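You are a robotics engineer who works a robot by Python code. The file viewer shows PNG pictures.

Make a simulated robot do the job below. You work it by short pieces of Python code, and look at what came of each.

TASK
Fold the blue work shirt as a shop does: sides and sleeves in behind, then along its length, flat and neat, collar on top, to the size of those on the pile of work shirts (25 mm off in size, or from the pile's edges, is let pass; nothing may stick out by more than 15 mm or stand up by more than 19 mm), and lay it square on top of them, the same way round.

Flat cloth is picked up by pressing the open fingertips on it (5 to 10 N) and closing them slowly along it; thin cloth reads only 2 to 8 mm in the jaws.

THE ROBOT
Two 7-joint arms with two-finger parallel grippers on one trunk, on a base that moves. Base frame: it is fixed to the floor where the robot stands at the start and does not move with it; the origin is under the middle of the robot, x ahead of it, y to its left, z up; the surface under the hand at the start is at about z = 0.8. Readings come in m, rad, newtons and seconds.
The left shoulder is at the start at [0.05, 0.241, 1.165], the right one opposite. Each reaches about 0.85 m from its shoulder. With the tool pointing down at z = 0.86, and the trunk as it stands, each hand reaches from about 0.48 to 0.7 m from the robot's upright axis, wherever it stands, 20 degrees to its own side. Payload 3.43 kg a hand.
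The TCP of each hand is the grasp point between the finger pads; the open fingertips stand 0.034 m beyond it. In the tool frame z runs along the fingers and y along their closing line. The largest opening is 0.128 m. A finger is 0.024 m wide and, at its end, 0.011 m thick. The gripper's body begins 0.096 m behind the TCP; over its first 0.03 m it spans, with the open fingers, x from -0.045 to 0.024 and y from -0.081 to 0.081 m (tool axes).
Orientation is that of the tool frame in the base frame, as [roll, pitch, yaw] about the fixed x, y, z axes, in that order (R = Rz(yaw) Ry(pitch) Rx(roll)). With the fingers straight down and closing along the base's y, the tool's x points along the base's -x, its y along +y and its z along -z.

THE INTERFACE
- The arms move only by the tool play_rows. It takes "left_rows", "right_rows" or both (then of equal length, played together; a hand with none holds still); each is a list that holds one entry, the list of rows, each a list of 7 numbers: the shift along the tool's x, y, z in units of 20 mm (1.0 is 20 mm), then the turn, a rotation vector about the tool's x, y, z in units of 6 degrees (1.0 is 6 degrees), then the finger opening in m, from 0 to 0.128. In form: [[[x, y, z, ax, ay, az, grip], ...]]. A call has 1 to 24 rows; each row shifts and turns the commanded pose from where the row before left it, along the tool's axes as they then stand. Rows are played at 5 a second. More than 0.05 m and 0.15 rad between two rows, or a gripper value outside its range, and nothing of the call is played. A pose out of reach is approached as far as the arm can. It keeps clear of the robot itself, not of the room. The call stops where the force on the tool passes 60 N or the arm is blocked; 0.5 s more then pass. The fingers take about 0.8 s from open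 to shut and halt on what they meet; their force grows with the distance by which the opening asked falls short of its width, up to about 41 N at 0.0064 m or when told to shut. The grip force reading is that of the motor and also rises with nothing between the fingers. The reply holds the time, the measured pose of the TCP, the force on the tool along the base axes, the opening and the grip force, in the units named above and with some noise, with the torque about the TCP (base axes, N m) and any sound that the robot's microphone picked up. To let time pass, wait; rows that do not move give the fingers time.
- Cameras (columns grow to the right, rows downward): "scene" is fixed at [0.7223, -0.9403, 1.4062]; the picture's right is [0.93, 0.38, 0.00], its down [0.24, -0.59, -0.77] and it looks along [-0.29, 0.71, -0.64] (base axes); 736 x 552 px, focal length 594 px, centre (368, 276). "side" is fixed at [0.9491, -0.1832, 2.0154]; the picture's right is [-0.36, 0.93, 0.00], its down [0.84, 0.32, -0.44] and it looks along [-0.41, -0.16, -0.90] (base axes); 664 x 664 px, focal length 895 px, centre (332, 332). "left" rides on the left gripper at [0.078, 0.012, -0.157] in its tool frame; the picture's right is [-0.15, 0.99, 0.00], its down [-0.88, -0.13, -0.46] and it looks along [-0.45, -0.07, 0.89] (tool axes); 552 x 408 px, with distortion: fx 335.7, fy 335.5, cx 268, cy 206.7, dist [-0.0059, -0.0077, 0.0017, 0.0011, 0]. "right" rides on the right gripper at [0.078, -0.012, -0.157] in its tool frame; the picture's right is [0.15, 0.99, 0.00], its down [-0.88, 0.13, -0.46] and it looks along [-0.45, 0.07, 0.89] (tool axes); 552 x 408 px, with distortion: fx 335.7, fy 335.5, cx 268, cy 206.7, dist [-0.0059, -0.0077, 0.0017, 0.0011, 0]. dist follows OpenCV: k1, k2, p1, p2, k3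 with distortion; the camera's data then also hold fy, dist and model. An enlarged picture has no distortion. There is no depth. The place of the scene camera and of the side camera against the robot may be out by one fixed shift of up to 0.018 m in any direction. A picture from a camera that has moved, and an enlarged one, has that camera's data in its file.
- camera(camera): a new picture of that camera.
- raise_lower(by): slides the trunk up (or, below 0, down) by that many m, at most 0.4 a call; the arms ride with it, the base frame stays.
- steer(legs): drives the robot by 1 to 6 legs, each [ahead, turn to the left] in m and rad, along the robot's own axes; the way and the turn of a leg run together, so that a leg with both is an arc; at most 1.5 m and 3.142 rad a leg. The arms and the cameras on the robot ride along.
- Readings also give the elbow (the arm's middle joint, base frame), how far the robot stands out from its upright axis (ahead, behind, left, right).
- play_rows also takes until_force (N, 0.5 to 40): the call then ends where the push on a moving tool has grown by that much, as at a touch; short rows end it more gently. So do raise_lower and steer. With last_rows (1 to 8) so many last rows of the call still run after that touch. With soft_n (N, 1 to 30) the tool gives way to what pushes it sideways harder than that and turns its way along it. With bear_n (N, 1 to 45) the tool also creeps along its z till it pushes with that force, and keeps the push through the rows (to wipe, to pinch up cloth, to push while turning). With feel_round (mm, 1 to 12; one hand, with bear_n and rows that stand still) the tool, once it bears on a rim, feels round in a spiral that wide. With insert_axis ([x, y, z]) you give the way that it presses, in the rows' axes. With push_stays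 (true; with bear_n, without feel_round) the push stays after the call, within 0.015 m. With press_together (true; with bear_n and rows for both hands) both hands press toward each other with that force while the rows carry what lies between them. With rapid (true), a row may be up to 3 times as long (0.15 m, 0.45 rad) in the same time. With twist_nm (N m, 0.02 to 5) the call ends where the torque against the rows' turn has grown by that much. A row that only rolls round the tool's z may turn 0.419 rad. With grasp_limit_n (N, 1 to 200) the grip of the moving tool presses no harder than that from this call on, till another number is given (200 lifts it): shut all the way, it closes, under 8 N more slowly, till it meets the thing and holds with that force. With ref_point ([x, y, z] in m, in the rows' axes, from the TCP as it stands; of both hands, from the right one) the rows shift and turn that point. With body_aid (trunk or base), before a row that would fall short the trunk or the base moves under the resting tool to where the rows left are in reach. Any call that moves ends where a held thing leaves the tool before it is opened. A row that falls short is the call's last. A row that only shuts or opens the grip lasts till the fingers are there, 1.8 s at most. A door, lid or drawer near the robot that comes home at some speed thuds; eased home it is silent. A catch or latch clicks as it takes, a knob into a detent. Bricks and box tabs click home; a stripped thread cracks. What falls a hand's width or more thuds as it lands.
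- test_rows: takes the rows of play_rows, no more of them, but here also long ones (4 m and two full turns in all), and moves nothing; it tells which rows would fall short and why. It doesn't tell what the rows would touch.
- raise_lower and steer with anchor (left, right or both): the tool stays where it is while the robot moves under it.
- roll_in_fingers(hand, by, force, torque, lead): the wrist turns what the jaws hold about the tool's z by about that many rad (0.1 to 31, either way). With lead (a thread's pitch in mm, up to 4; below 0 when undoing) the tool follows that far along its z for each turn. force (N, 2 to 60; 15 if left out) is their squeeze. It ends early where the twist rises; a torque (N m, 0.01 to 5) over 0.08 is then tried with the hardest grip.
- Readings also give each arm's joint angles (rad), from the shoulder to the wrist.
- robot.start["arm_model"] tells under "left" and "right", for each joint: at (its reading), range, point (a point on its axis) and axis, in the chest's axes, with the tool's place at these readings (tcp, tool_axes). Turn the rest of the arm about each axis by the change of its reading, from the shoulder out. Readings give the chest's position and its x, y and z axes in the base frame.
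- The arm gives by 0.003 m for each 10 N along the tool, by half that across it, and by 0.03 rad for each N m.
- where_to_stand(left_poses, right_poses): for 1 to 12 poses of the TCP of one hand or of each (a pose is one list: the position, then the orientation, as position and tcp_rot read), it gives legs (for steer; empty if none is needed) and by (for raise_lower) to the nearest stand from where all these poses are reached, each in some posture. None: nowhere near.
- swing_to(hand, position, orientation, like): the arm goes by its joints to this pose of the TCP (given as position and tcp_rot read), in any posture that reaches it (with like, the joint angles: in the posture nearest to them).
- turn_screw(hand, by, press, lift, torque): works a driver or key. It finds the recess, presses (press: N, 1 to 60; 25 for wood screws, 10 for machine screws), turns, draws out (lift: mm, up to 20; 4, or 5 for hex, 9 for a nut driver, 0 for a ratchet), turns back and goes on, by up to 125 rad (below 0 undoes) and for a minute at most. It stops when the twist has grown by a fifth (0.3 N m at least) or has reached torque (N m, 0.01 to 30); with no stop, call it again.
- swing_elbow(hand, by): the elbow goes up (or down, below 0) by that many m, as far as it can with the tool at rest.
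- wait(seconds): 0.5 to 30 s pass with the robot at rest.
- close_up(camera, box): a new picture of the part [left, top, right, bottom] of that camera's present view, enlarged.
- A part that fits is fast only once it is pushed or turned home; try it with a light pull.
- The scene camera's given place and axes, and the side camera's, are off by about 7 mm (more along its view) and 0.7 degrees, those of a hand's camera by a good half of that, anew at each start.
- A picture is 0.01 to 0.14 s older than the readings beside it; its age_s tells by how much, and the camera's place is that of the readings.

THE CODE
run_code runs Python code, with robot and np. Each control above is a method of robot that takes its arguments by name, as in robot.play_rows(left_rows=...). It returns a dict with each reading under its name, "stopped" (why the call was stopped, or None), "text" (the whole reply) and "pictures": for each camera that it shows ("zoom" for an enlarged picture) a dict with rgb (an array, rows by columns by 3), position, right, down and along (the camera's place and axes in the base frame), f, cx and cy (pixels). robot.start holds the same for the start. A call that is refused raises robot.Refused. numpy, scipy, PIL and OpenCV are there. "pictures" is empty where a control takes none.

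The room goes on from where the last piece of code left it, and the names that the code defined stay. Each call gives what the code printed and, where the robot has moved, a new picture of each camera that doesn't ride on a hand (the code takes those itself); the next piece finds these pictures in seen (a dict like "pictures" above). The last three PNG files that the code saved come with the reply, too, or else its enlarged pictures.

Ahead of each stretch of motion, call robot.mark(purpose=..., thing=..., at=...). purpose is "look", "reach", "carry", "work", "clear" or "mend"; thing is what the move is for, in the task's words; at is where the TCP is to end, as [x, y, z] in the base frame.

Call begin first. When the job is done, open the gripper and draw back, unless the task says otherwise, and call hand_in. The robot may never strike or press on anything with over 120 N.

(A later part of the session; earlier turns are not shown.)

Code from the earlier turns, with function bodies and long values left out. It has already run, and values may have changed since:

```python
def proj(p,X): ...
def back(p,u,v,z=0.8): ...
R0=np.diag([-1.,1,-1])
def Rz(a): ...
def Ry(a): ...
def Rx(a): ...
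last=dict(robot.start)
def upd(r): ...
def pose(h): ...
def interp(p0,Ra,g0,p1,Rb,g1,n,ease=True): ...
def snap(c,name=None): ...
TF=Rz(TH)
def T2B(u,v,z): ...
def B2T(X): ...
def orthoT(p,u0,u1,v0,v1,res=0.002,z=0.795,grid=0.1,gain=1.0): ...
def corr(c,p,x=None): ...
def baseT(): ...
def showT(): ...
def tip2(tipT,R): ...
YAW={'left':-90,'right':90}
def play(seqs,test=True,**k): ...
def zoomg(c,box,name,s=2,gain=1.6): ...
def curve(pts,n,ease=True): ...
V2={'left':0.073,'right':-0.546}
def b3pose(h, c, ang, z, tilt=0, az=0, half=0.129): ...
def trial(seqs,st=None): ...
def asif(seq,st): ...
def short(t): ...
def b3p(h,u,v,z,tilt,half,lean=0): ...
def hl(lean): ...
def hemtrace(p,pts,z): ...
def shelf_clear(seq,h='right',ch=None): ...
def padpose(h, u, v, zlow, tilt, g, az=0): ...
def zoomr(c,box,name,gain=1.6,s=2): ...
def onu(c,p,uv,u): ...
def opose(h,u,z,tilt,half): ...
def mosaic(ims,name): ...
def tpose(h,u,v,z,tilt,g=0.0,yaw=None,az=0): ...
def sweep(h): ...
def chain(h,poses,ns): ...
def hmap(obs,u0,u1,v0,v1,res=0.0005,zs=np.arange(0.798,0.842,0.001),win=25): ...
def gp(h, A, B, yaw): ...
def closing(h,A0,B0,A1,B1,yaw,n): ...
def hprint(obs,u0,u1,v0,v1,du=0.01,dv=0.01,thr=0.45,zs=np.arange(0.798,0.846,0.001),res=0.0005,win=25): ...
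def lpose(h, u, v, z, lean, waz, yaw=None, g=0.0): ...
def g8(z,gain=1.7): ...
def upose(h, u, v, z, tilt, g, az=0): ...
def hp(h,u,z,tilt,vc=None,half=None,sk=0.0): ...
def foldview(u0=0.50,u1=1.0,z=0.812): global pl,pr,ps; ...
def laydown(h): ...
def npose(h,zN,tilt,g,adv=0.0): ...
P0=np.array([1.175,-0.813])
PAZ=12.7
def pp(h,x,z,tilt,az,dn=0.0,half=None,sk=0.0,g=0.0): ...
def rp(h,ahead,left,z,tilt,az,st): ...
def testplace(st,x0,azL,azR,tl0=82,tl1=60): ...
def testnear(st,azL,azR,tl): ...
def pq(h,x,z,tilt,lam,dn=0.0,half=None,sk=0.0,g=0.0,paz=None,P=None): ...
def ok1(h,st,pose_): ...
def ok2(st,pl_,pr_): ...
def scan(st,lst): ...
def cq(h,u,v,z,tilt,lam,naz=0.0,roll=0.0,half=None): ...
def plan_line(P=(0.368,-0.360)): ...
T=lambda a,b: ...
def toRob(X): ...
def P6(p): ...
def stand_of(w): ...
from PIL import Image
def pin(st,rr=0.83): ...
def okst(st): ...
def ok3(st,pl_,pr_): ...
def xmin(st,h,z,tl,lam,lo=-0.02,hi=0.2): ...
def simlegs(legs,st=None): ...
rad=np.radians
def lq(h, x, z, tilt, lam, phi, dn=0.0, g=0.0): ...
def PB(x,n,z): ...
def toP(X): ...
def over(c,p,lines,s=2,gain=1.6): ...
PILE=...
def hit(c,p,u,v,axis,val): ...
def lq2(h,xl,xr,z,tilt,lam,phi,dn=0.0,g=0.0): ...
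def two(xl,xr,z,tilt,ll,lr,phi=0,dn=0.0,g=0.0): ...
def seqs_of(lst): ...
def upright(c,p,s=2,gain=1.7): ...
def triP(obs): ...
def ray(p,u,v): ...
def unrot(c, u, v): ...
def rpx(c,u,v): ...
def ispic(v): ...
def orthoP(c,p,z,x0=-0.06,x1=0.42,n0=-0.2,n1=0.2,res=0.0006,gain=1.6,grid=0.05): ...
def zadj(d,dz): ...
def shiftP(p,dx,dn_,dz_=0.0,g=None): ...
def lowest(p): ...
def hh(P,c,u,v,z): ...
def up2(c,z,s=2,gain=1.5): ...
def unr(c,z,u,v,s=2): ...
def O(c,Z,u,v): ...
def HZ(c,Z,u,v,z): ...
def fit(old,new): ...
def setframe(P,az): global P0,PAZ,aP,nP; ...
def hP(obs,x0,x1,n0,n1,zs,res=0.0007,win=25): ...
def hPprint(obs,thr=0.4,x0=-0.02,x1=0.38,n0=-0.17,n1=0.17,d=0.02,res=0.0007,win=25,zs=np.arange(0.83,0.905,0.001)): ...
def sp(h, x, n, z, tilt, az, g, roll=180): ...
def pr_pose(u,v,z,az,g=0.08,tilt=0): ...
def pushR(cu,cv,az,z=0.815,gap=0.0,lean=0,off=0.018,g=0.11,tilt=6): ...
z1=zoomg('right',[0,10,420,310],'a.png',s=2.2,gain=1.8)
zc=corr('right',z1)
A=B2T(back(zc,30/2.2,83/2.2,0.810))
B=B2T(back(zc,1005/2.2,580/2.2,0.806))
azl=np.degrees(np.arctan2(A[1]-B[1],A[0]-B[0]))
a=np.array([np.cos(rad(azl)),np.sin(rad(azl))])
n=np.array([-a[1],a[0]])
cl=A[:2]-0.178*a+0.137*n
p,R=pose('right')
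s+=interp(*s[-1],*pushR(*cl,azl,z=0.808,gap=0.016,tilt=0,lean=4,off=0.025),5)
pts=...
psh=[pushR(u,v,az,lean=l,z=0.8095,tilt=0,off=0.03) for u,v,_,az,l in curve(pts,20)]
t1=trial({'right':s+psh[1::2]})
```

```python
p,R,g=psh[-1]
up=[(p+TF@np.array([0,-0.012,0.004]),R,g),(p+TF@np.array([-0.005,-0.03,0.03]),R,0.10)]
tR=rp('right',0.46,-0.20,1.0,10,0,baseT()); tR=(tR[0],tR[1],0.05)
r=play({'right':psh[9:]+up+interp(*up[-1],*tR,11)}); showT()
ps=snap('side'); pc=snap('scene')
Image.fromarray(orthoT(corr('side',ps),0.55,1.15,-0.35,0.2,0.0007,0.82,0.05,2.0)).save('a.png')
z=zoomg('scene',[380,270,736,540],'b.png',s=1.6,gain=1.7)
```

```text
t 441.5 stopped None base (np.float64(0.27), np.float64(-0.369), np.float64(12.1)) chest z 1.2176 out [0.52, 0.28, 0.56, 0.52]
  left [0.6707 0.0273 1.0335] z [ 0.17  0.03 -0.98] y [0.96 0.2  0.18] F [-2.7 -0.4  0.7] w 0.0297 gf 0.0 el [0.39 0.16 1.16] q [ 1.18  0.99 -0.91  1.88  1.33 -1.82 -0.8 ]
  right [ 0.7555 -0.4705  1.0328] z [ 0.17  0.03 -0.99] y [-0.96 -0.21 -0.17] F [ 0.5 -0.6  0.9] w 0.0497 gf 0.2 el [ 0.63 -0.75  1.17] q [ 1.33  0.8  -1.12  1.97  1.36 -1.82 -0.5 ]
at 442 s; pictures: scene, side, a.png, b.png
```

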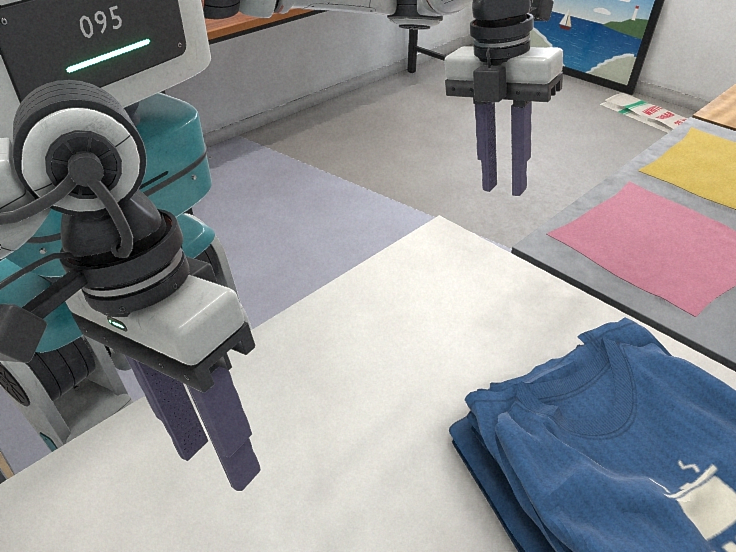

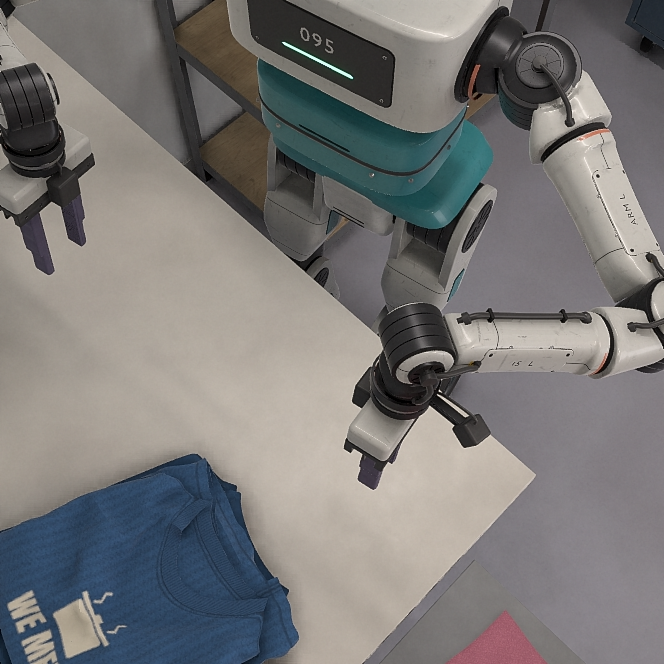

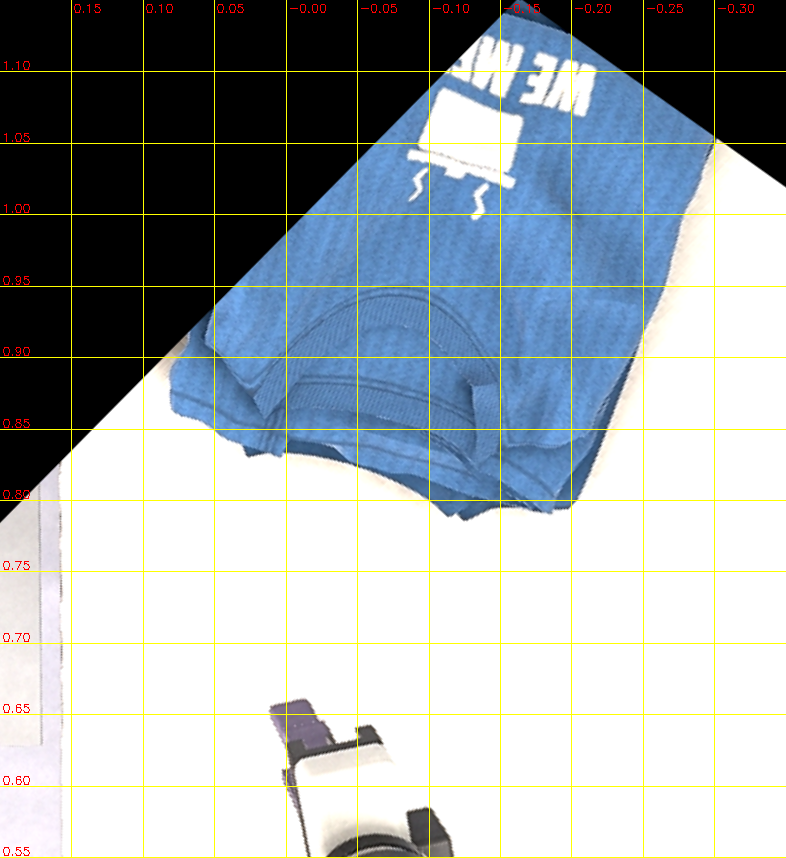

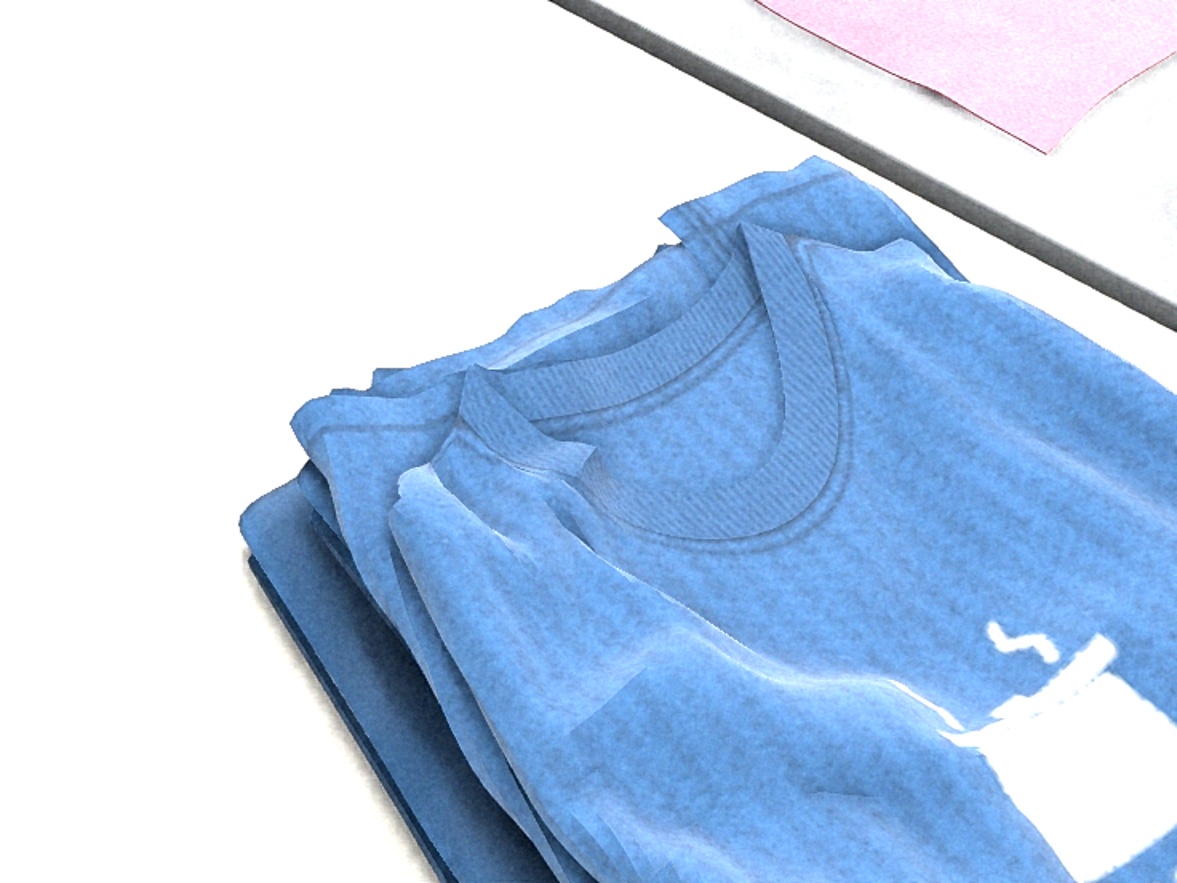

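```python
showT()
ps=snap('side','side.png'); pc=snap('scene','scene.png')
c=proj(corr('side',ps),T2B(0.97,-0.11,0.84)); print(c)
c2=proj(corr('scene',pc),T2B(0.97,-0.11,0.84)); print(c2)
zs_=zoomg('side',[int(c[0]-170),int(c[1]-170),int(c[0]+170),int(c[1]+170)],'zs.png',1.5,1.3)
print(zs_['rgb'].shape)
```

```text
t 441.5 stopped None base (np.float64(0.27), np.float64(-0.369), np.float64(12.1)) chest z 1.2176 out [0.52, 0.28, 0.56, 0.52]
  left [0.6707 0.0273 1.0335] z [ 0.17  0.03 -0.98] y [0.96 0.2  0.18] F [-2.7 -0.4  0.7] w 0.0297 gf 0.0 el [0.39 0.16 1.16] q [ 1.18  0.99 -0.91  1.88  1.33 -1.82 -0.8 ]
  right [ 0.7555 -0.4705  1.0328] z [ 0.17  0.03 -0.99] y [-0.96 -0.21 -0.17] F [ 0.5 -0.6  0.9] w 0.0497 gf 0.2 el [ 0.63 -0.75  1.17] q [ 1.33  0.8  -1.12  1.97  1.36 -1.82 -0.5 ]
[135.64589171 587.27483535]
[631.94116332 462.27799341]
Traceback (most recent call last):
  File "code221", line 5, in <module>
    zs_=zoomg('side',[int(c[0]-170),int(c[1]-170),int(c[0]+170),int(c[1]+170)],'zs.png',1.5,1.3)
  File "code26", line 3, in zoomg
    z=robot.close_up(camera=c,box=box)['pictures']['zoom']
      ~~~~~~~~~~~~~~^^^^^^^^^^^^^^^^^^
Refused: -34 is not a number from 0 to 664
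at 442 s; pictures: side.png, scene.png
```

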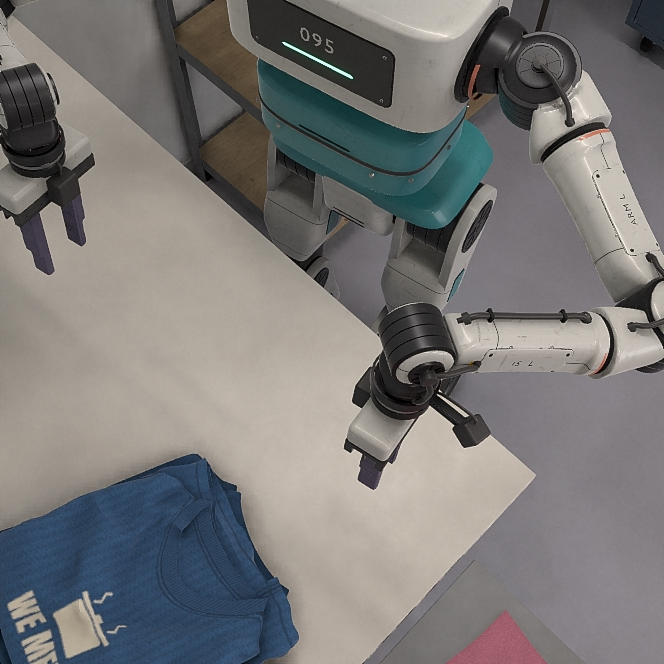

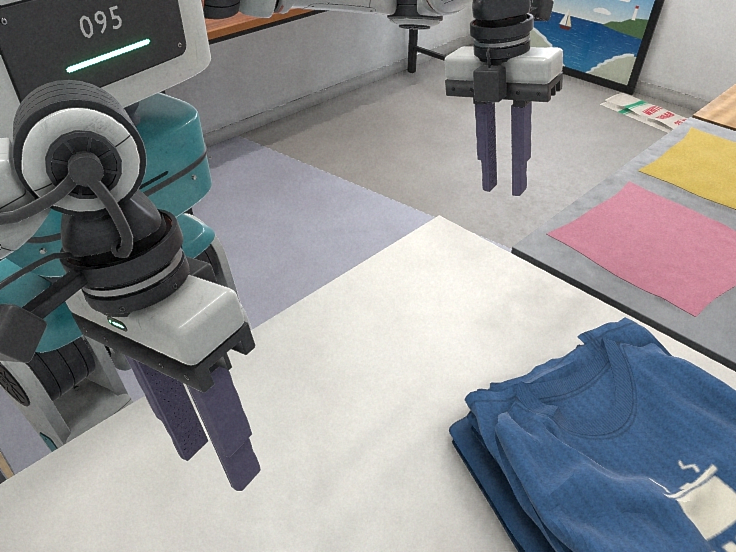

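```python
zs_=zoomg('side',[0,364,300+20,664],'zs.png',1.5,1.4)
zc_=zoomg('scene',[436,300,736,552],'zc.png',1.5,1.2)
pl=snap('left'); pr=snap('right')
mosaic([np.array(up2('left',pl,1.5)),np.array(up2('right',pr,1.5))],'hands.png')
```

```text
at 442 s; pictures: zs.png, zc.png, hands.png
```

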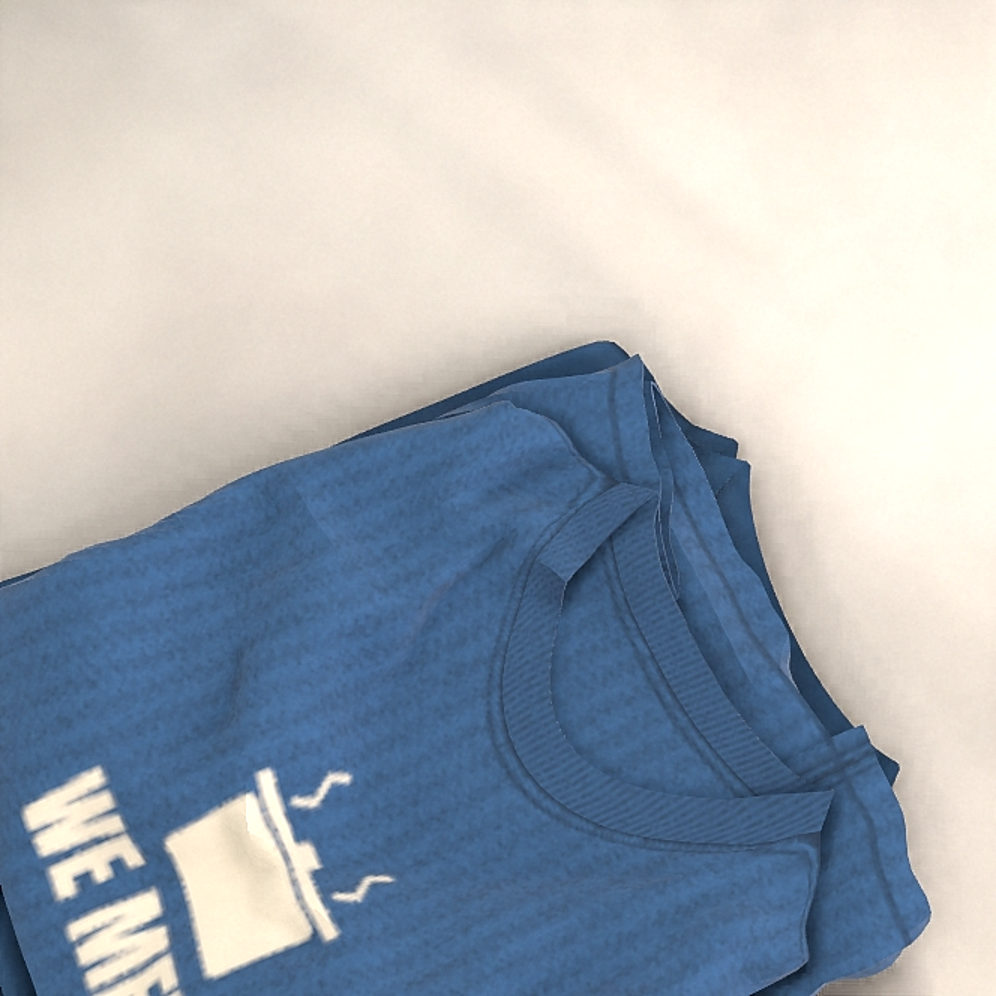

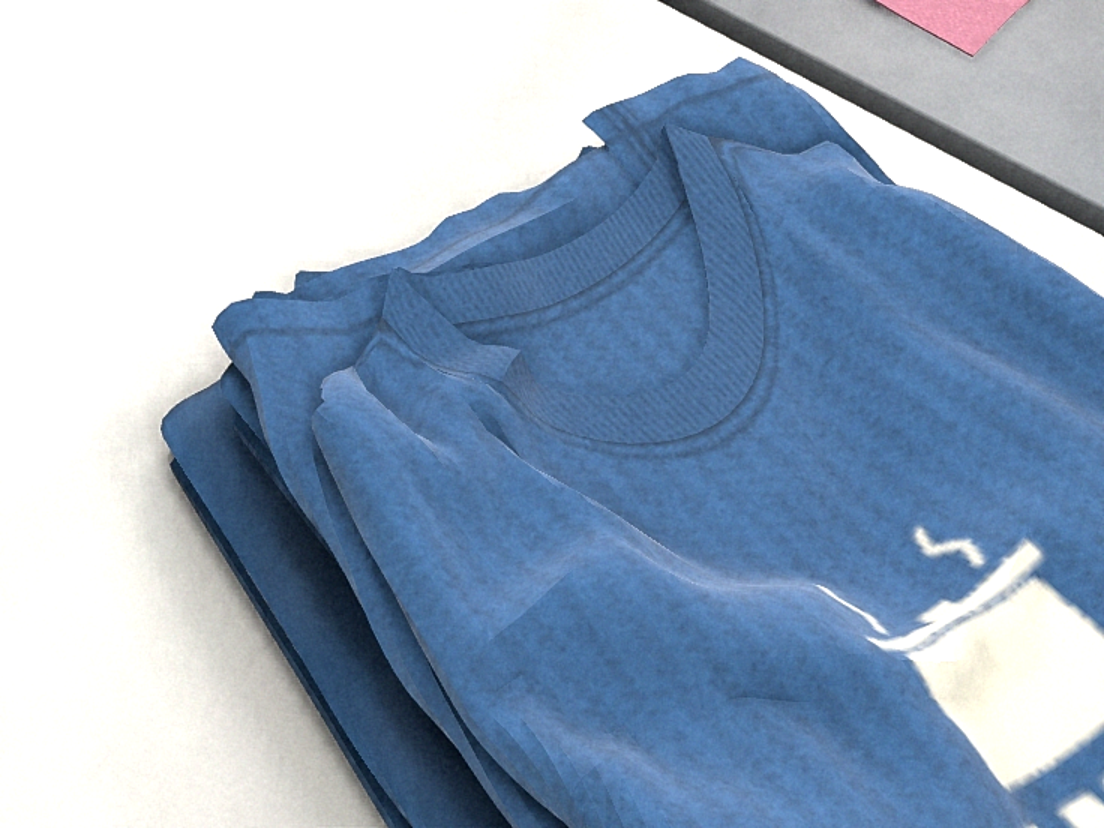

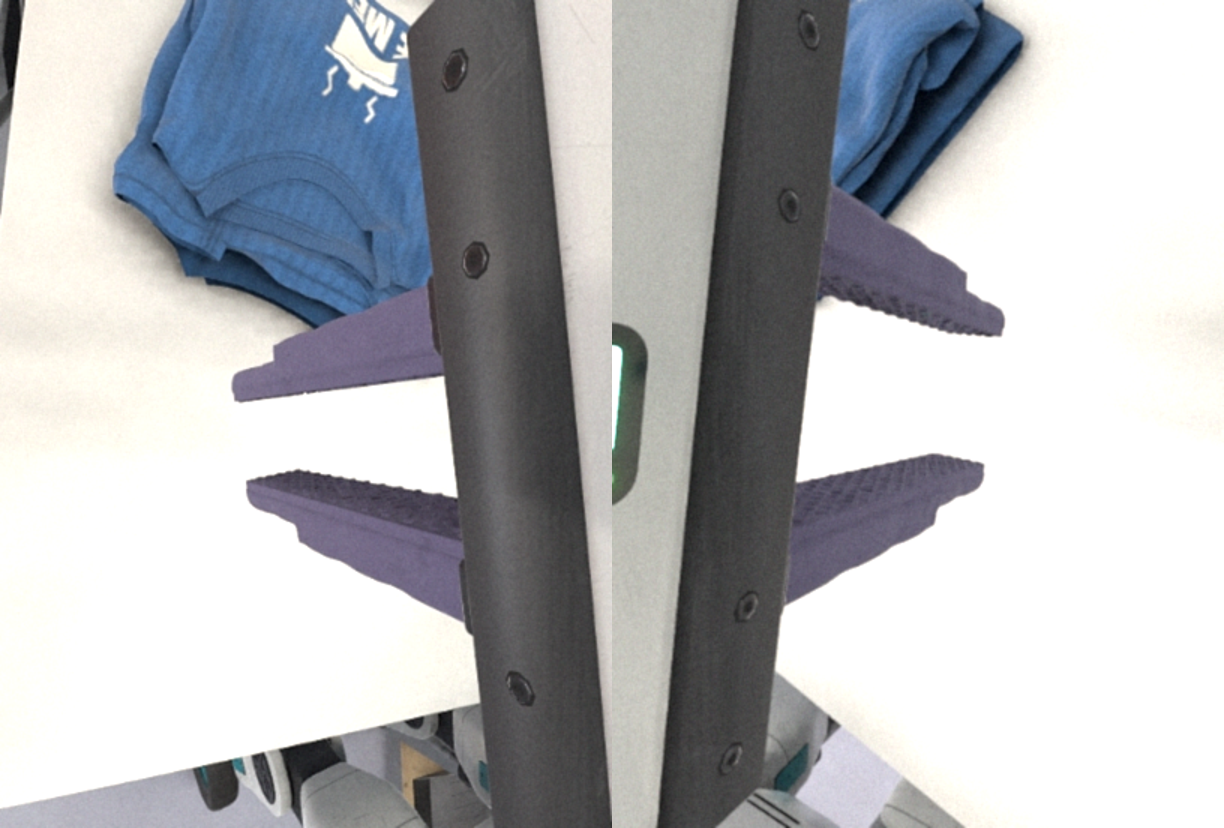

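```python
for c,p in(('side',ps),('scene',pc)):
    H,W=p['rgb'].shape[:2]; q=corr(c,p)
    print(c,[B2T(back(q,u,v,0.81))[:2].round(2).tolist() for u,v in[(0,H*0.5),(0,H*0.75),(0,H),(W*0.25,H),(W*0.5,H),(W*0.75,H),(W,H),(W,H*0.75)]])
def bz(c,z,u,v,zz,s=1.5): return B2T(back(corr(c,z),(u+.5)/s-.5,(v+.5)/s-.5,zz)).round(3)
print('lower right shoulder',bz('side',zs_,612,342,0.816),'lower right tip',bz('side',zs_,738,441,0.816),'upper right tip',bz('side',zs_,749,462,0.834),'upper left tip',bz('side',zs_,898,766,0.834))
print('lower right edge',bz('side',zs_,345,440,0.816),bz('side',zs_,0,581,0.816))
print('scene lower right edge',bz('scene',zc_,163,425,0.816),bz('scene',zc_,400,825,0.816))
print('right cam far right corner',B2T(back(corr('right',pr),*unr('right',pr,1022-612,38,1.5),0.816)).round(3))
from scipy.optimize import minimize
def route(x,st,n=14):
    u,v,hd=st; hd=np.radians(hd); m=np.array([9.,9,9]); 
    for a,t in x.reshape(-1,2):
        s=(np.arange(n)+.5)/n; h=hd+t*s; U=u+np.cumsum(a/n*np.cos(h)); V=v+np.cumsum(a/n*np.sin(h)); h=hd+t*(np.arange(n)+1)/n
        c1=0.4244-U-0.055*np.cos(h)-0.168*abs(np.sin(h)); c2=np.hypot(U-0.165,V+0.638)-0.288
        c3=np.hypot(U+0.05*np.cos(h)+0.241*np.sin(h)-0.165,V+0.05*np.sin(h)-0.241*np.cos(h)+0.638)-0.11
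        m=np.minimum(m,[c1.min()-0.008,c2.min(),c3.min()]); u,v,hd=U[-1],V[-1],hd+t
    return np.array([u,v,hd]),m
st=[float(a) for a in baseT()]; goal=np.array([0.33,-0.095,rad(-6)])
rng=np.random.default_rng(0); best=[]
for nl in(4,5,6):
  for k in range(25):
    x0=np.c_[rng.normal(0,0.1,nl),rng.normal(0,0.6,nl)].ravel()
    f=lambda x:np.sqrt(x[::2]**2+(0.25*x[1::2])**2+1e-6).sum()
    o=minimize(f,x0,method='SLSQP',constraints=[{'type':'eq','fun':lambda x:route(x,st)[0]-goal},{'type':'ineq','fun':lambda x:route(x,st)[1]}],options={'maxiter':80})
    e,m=route(o.x,st)
    if abs(e-goal).max()<0.003 and m.min()>-0.001: best.append((o.fun,nl,o.x))
best.sort(key=lambda b:b[0])
for b in best[:8]: print(round(b[0],3),b[1],[(round(a,3),round(np.degrees(t),1)) for a,t in b[2].reshape(-1,2)])
```

```text
side [[0.88, -0.55], [1.03, -0.34], [1.15, -0.17], [1.0, -0.02], [0.85, 0.13], [0.7, 0.28], [0.55, 0.43], [0.38, 0.3]]
scene [[0.11, -0.49], [0.39, -0.58], [0.57, -0.64], [0.7, -0.51], [0.83, -0.37], [0.96, -0.24], [1.09, -0.11], [1.02, 0.07]]
lower right shoulder [ 0.794 -0.199  0.816] lower right tip [ 0.784 -0.125  0.816] upper right tip [ 0.79  -0.11   0.834] upper left tip [0.832 0.029 0.834]
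lower right edge [ 0.908 -0.248  0.816] [ 1.053 -0.303  0.816]
scene lower right edge [ 0.795 -0.204  0.816] [ 0.939 -0.264  0.816]
right cam far right corner [ 1.08  -0.318  0.816]
1.602 4 [(np.float64(0.04), np.float64(-31.1)), (np.float64(-0.089), np.float64(17.7)), (np.float64(0.044), np.float64(142.0)), (np.float64(0.332), np.float64(-146.8))]
1.651 5 [(np.float64(0.081), np.float64(-8.7)), (np.float64(-0.114), np.float64(-7.8)), (np.float64(-0.0), np.float64(130.4)), (np.float64(-0.004), np.float64(22.3)), (np.float64(0.386), np.float64(-154.4))]
2.812 4 [(np.float64(-0.001), np.float64(26.2)), (np.float64(0.09), np.float64(-41.1)), (np.float64(-1.192), np.float64(-170.8)), (np.float64(0.809), np.float64(167.6))]
2.873 4 [(np.float64(-0.001), np.float64(26.2)), (np.float64(0.089), np.float64(-39.5)), (np.float64(-1.224), np.float64(-177.7)), (np.float64(0.822), np.float64(173.0))]
at 442 s; pictures: none, as the robot has not moved
```

```python
setframe((1.141,-0.199),-22.0)
def route(x,st,n=14):
    u,v,hd=st; hd=np.radians(hd); m=[]
    for a,t in x.reshape(-1,2):
        s=(np.arange(n)+.5)/n; h=hd+t*s; U=u+np.cumsum(a/n*np.cos(h)); V=v+np.cumsum(a/n*np.sin(h)); h=hd+t*(np.arange(n)+1)/n
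        c1=0.4244-U-0.055*np.cos(h)-0.168*abs(np.sin(h)); c2=np.hypot(U-0.165,V+0.638)-0.2845
        c3=np.hypot(U+0.05*np.cos(h)+0.241*np.sin(h)-0.165,V+0.05*np.sin(h)-0.241*np.cos(h)+0.638)-0.13
        m+=[c1[1::2]-0.006,c2[1::2]-0.008*(len(m)>0),c3[1::2],rad(95)-h[-1:]]; u,v,hd=U[-1],V[-1],hd+t
    return np.array([u,v,hd]),np.concatenate(m)
goal=np.array([0.335,-0.10,rad(-8)]); best=[]
for nl in(4,5,6):
  for k in range(20):
    x0=np.array([[0.06,0],[-0.06,-0.3],[0,1.2],[0.15,0.2],[0.15,-1.4],[0.03,-0.1]])
    x0=x0[{4:[0,1,2,4],5:[0,1,2,3,4],6:[0,1,2,3,4,5]}[nl]]
    x0=(x0+np.c_[rng.normal(0,0.03,nl),rng.normal(0,0.3,nl)]).ravel()
    f=lambda x:np.sqrt(x[::2]**2+(0.25*x[1::2])**2+1e-6).sum()
    o=minimize(f,x0,method='SLSQP',constraints=[{'type':'eq','fun':lambda x:route(x,st)[0]-goal},{'type':'ineq','fun':lambda x:route(x,st)[1]}],options={'maxiter':100})
    e,m=route(o.x,st)
    if abs(e-goal).max()<0.003 and m.min()>-0.001: best.append((o.fun,nl,o.x))
best.sort(key=lambda b:b[0])
for nl in (4,5,6):
  for b in [b for b in best if b[1]==nl][:3]: print(round(b[0],3),b[1],[(round(float(a),3),round(float(np.degrees(t)),1)) for a,t in b[2].reshape(-1,2)])
```

```text
29.612 6 [(-9.136, -0.0), (12.685, 61.0), (-0.435, -118.8), (0.038, 140.2), (-6.036, -3.1), (0.163, -99.4)]
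at 442 s; pictures: none, as the robot has not moved
```

```python
legs=[[0.044,rad(5)],[0,rad(-25)],[-0.073,0]]
e=simlegs(legs)
simlegs([[0,rad(99)],[0.185,0],[0.105,rad(-99)]],e)
robot.mark(purpose='mend',thing='pile of work shirts',at=T2B(0.92,0.07,0.845).tolist())
r=upd(robot.steer(legs=legs)); showT()
```

```text
[ 0.313 -0.358 17.1  ] table 0.010 post 0.289 shoulder 0.211
[ 0.313 -0.358 -7.9  ] table 0.011 post 0.317 shoulder 0.168
[ 0.24  -0.348 -7.9  ] table 0.036 post 0.300 shoulder 0.102
[ 0.24  -0.348 91.1  ] table 0.007 post 0.300 shoulder 0.112
[ 0.237 -0.163 91.1  ] table 0.017 post 0.304 shoulder 0.471
[ 0.306 -0.102 -7.9  ] table 0.006 post 0.483 shoulder 0.331
t 444.6 stopped None base (np.float64(0.241), np.float64(-0.346), np.float64(-8.6)) chest z 1.2176 out [0.52, 0.28, 0.56, 0.52]
  left [ 0.7533 -0.1187  1.0336] z [ 0.17 -0.03 -0.98] y [ 0.97 -0.15  0.18] F [-2.   1.3  0.8] w 0.0297 gf 0.0 el [0.54 0.11 1.16] q [ 1.18  0.99 -0.91  1.88  1.33 -1.82 -0.8 ]
  right [ 0.6569 -0.6138  1.033 ] z [ 0.17 -0.03 -0.99] y [-0.97  0.14 -0.17] F [-0.   0.3  0.9] w 0.0497 gf 0.1 el [ 0.44 -0.83  1.17] q [ 1.33  0.8  -1.12  1.97  1.36 -1.82 -0.49]
at 445 s; pictures: scene, side
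```

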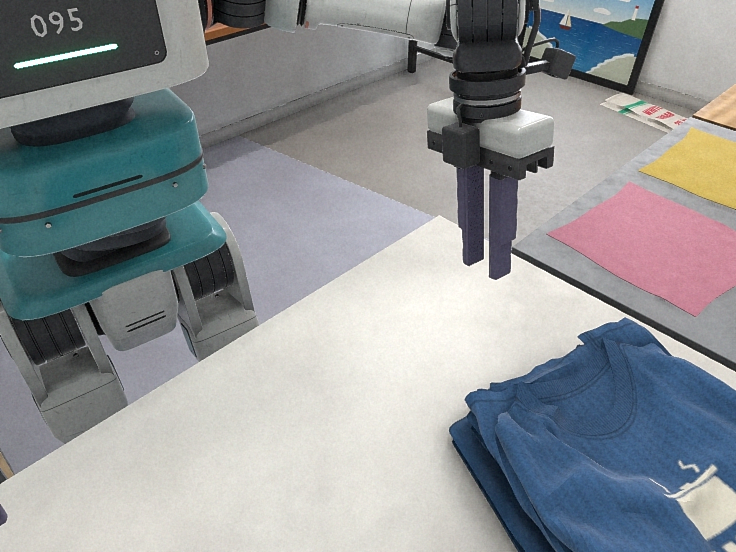

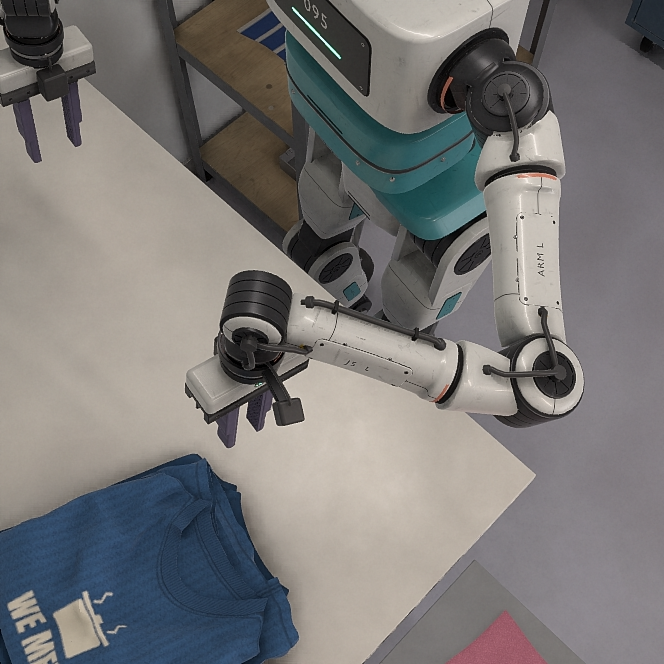

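```python
legs=[[0,rad(99.6)],[0.185,0],[0.10,rad(-103)],[0.028,0]]
simlegs(legs)
r=upd(robot.steer(legs=legs)); showT()
pl=snap('left'); pr=snap('right')
mosaic([np.array(up2('left',pl,1.5)),np.array(up2('right',pr,1.5))],'hands.png')
```

```text
[ 0.241 -0.346 91.   ] table 0.007 post 0.302 shoulder 0.111
[ 0.238 -0.161 91.   ] table 0.016 post 0.306 shoulder 0.472
[  0.305  -0.106 -12.   ] table 0.006 post 0.485 shoulder 0.318
[  0.332  -0.111 -12.   ] table 0.003 post 0.550 shoulder 0.318
t 455.7 stopped None base (np.float64(0.32), np.float64(-0.111), np.float64(-12.2)) chest z 1.2176 out [0.52, 0.28, 0.56, 0.52]
  left [0.8503 0.0874 1.0336] z [ 0.17 -0.04 -0.98] y [ 0.96 -0.2   0.18] F [-2.   3.4 -0.3] w 0.0297 gf 0.0 el [0.65 0.32 1.16] q [ 1.18  0.99 -0.91  1.89  1.33 -1.82 -0.8 ]
  right [ 0.7266 -0.4019  1.033 ] z [ 0.17 -0.04 -0.99] y [-0.96  0.2  -0.17] F [ 0.8 -1.6  0.8] w 0.0497 gf 0.1 el [ 0.5  -0.61  1.17] q [ 1.33  0.8  -1.11  1.97  1.36 -1.82 -0.5 ]
at 456 s; pictures: scene, side, hands.png
```

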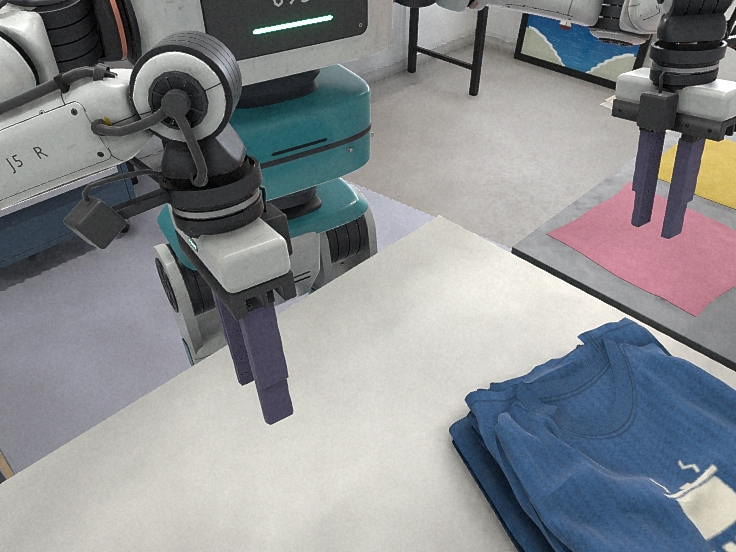

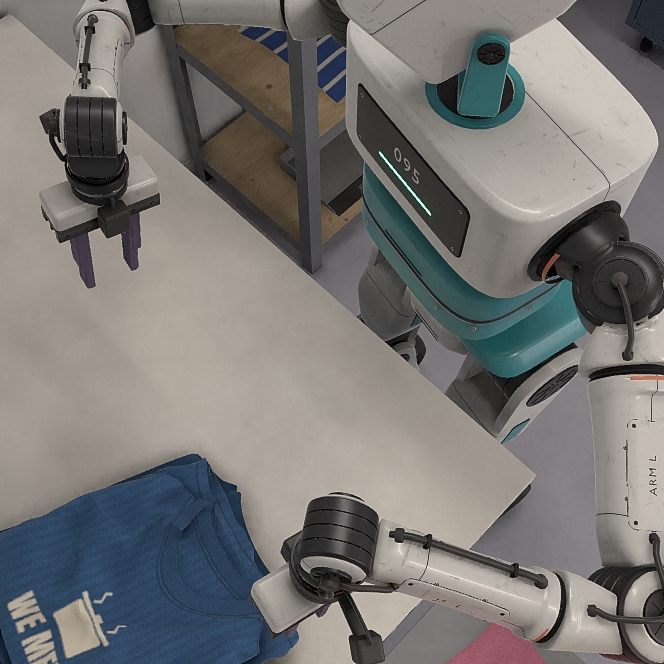

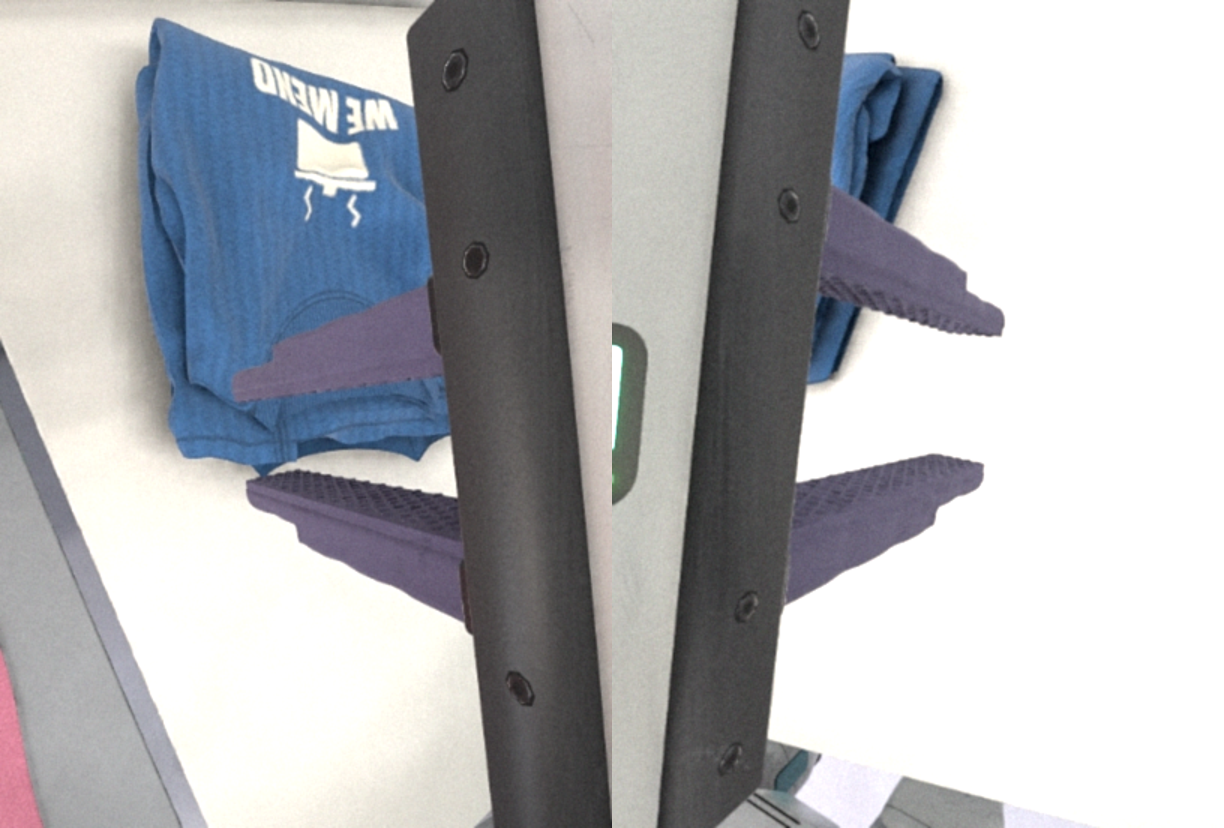

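```python
print(PILE)
PL16=([(x,n,0.816) for x,n,z in PILE[0]],(0,255,0))
a=over('left',pl,[PL16],s=2,gain=1.5); b=over('right',pr,[PL16],s=2,gain=1.5)
mosaic([np.rot90(a,1)[:650],np.rot90(b,-1)[:650]],'a.png')
mosaic([orthoP('left',pl,0.85,n0=-0.2,n1=0.25),orthoP('right',pr,0.816,n0=-0.2,n1=0.05),orthoP('side',snap('side'),0.816,n0=-0.2,n1=0.1)],'b.png')
```

```text
([(0, 0.139, 0.826), (0, -0.139, 0.826), (0.32, -0.139, 0.826), (0.36, -0.078, 0.826), (0.36, 0.078, 0.826), (0.32, 0.139, 0.826), (0, 0.139, 0.826)], (255, 0, 0))
at 456 s; pictures: a.png, b.png
```

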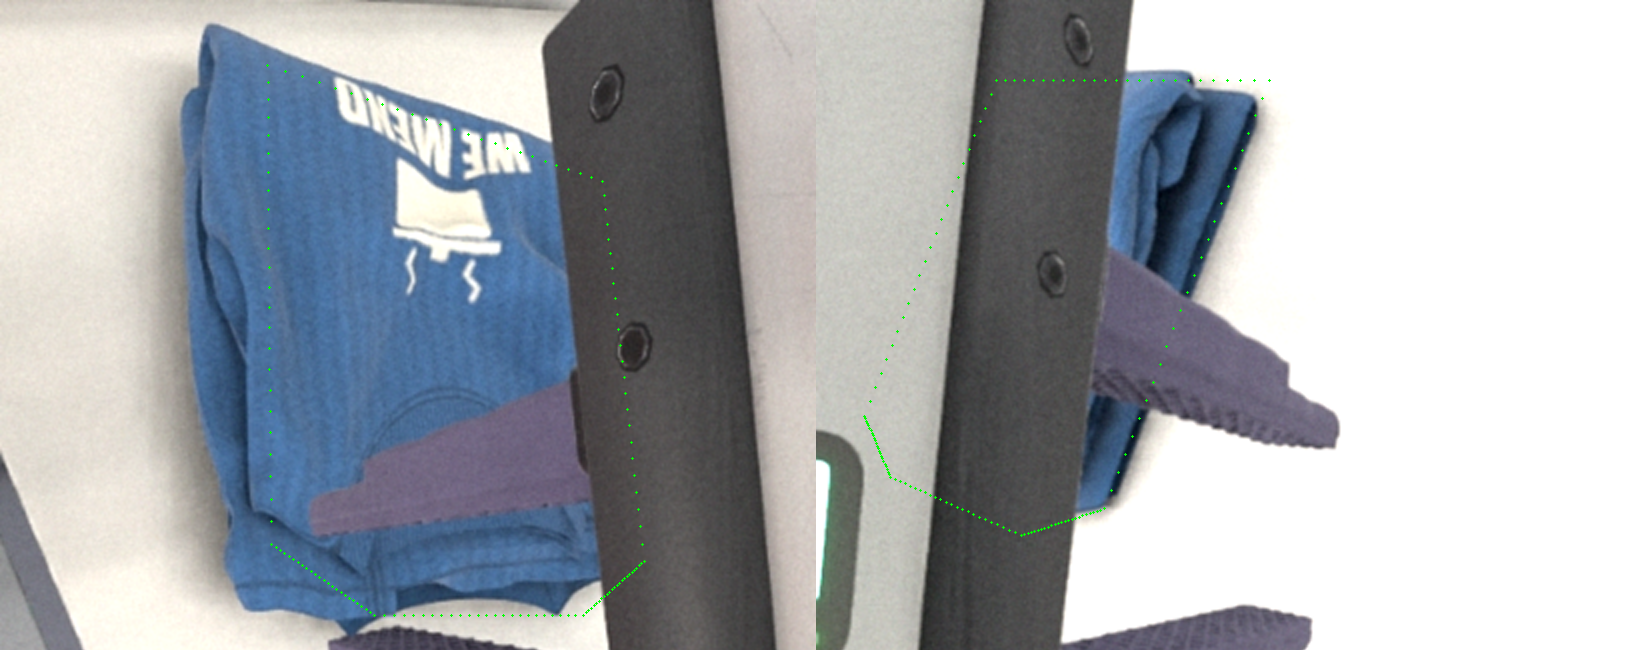

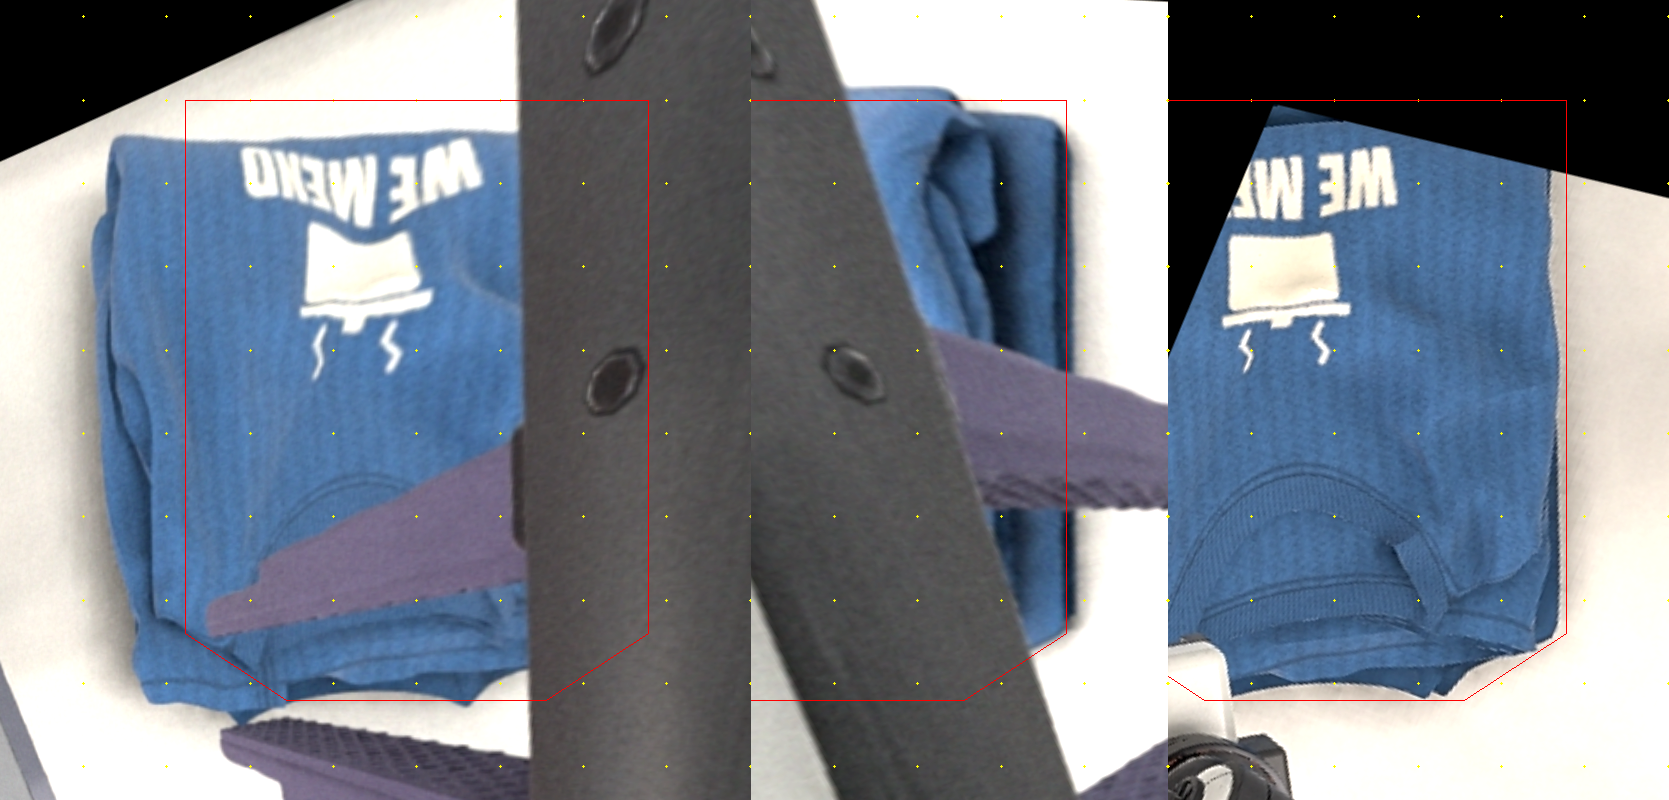

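```python
def sideq(h,x,n,z,g=0.108,lean=0,tilt=0,P=None,az=None):
    # two open fingertips in a row along the pile's side; lean>0: wrist outward
    P=P0 if P is None else np.array(P); az=PAZ if az is None else az; sg=1 if h=='left' else -1
    a=np.array([np.cos(rad(az)),np.sin(rad(az))]); nn=np.array([-a[1],a[0]]); q=P-x*a+n*nn
    R=TF@Rz(az)@Ry(-tilt)@Rx(-sg*lean)@Rz(YAW[h])@R0
    return tip2([q[0],q[1],z],R),R,g
N0={'left':0.212,'right':-0.168}
seqs={h:chain(h,[sideq(h,0.235,N0[h],0.90),sideq(h,0.235,N0[h],0.807)],[9,5]) for h in V2}
print(short(trial(seqs)))
print(last['trunk travel left (down, up)'])
for h in V2: print(B2T(seqs[h][-1][0]).round(3))
```

```text
every row is in reach
[-0.389, 0.012]
[1.003 0.086 0.841]
[ 0.86  -0.267  0.841]
at 456 s; pictures: scene, side
```

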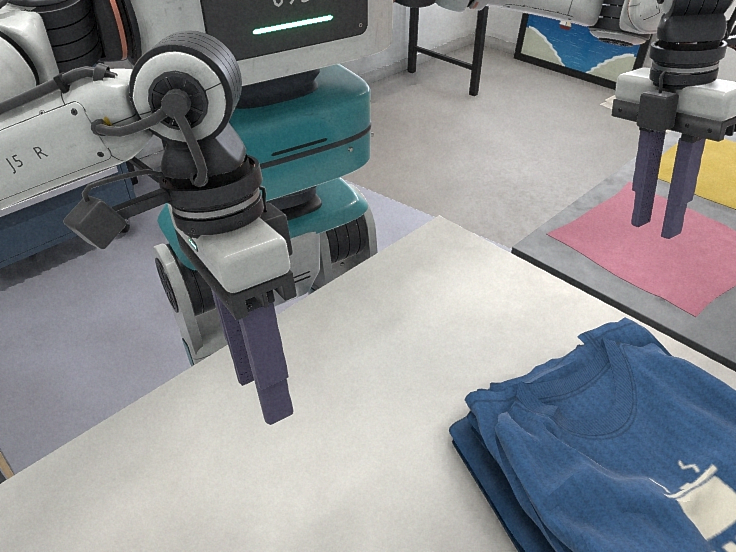

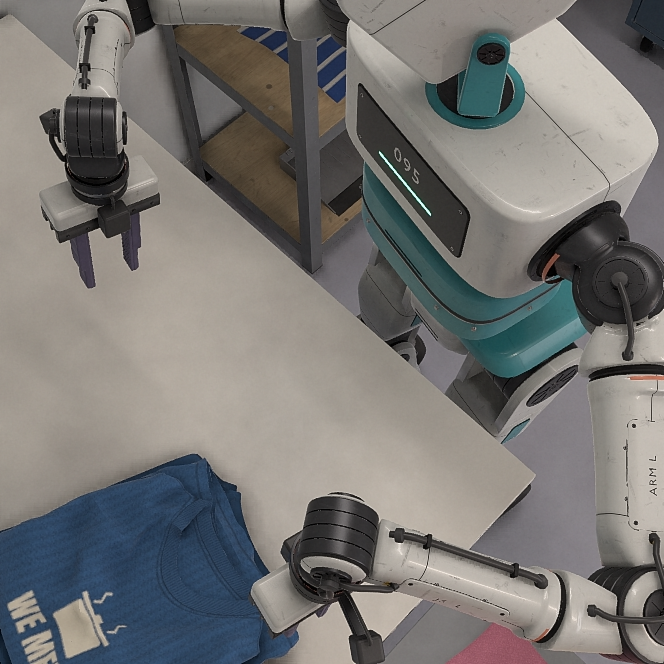

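```python
robot.mark(purpose='mend',thing='pile of work shirts',at=seqs['left'][-1][0].tolist())
r=play(seqs); showT()
pl=snap('left'); pr=snap('right')
mosaic([np.array(up2('left',pl,1.5,1.7)),np.array(up2('right',pr,1.5,1.7))],'hands.png')
```

```text
t 458.9 stopped None base (np.float64(0.321), np.float64(-0.112), np.float64(-12.2)) chest z 1.2174 out [0.7, 0.28, 0.43, 0.32]
  left [1.0026 0.0854 0.8407] z [-0. -0. -1.] y [ 0.93 -0.37  0.  ] F [-1.3  2.6  1.2] w 0.1082 gf 0.0 el [0.71 0.16 1.12] q [ 1.2   0.4  -1.08  0.56  1.11 -1.45 -1.64]
  right [ 0.8604 -0.2666  0.8408] z [ 0. -0. -1.] y [-0.93  0.37 -0.  ] F [0.  0.4 0.8] w 0.1084 gf 0.1 el [ 0.61 -0.42  1.11] q [ 1.22  0.09 -1.39  0.94  1.2  -1.48 -0.57]
at 459 s; pictures: scene, side, hands.png
```

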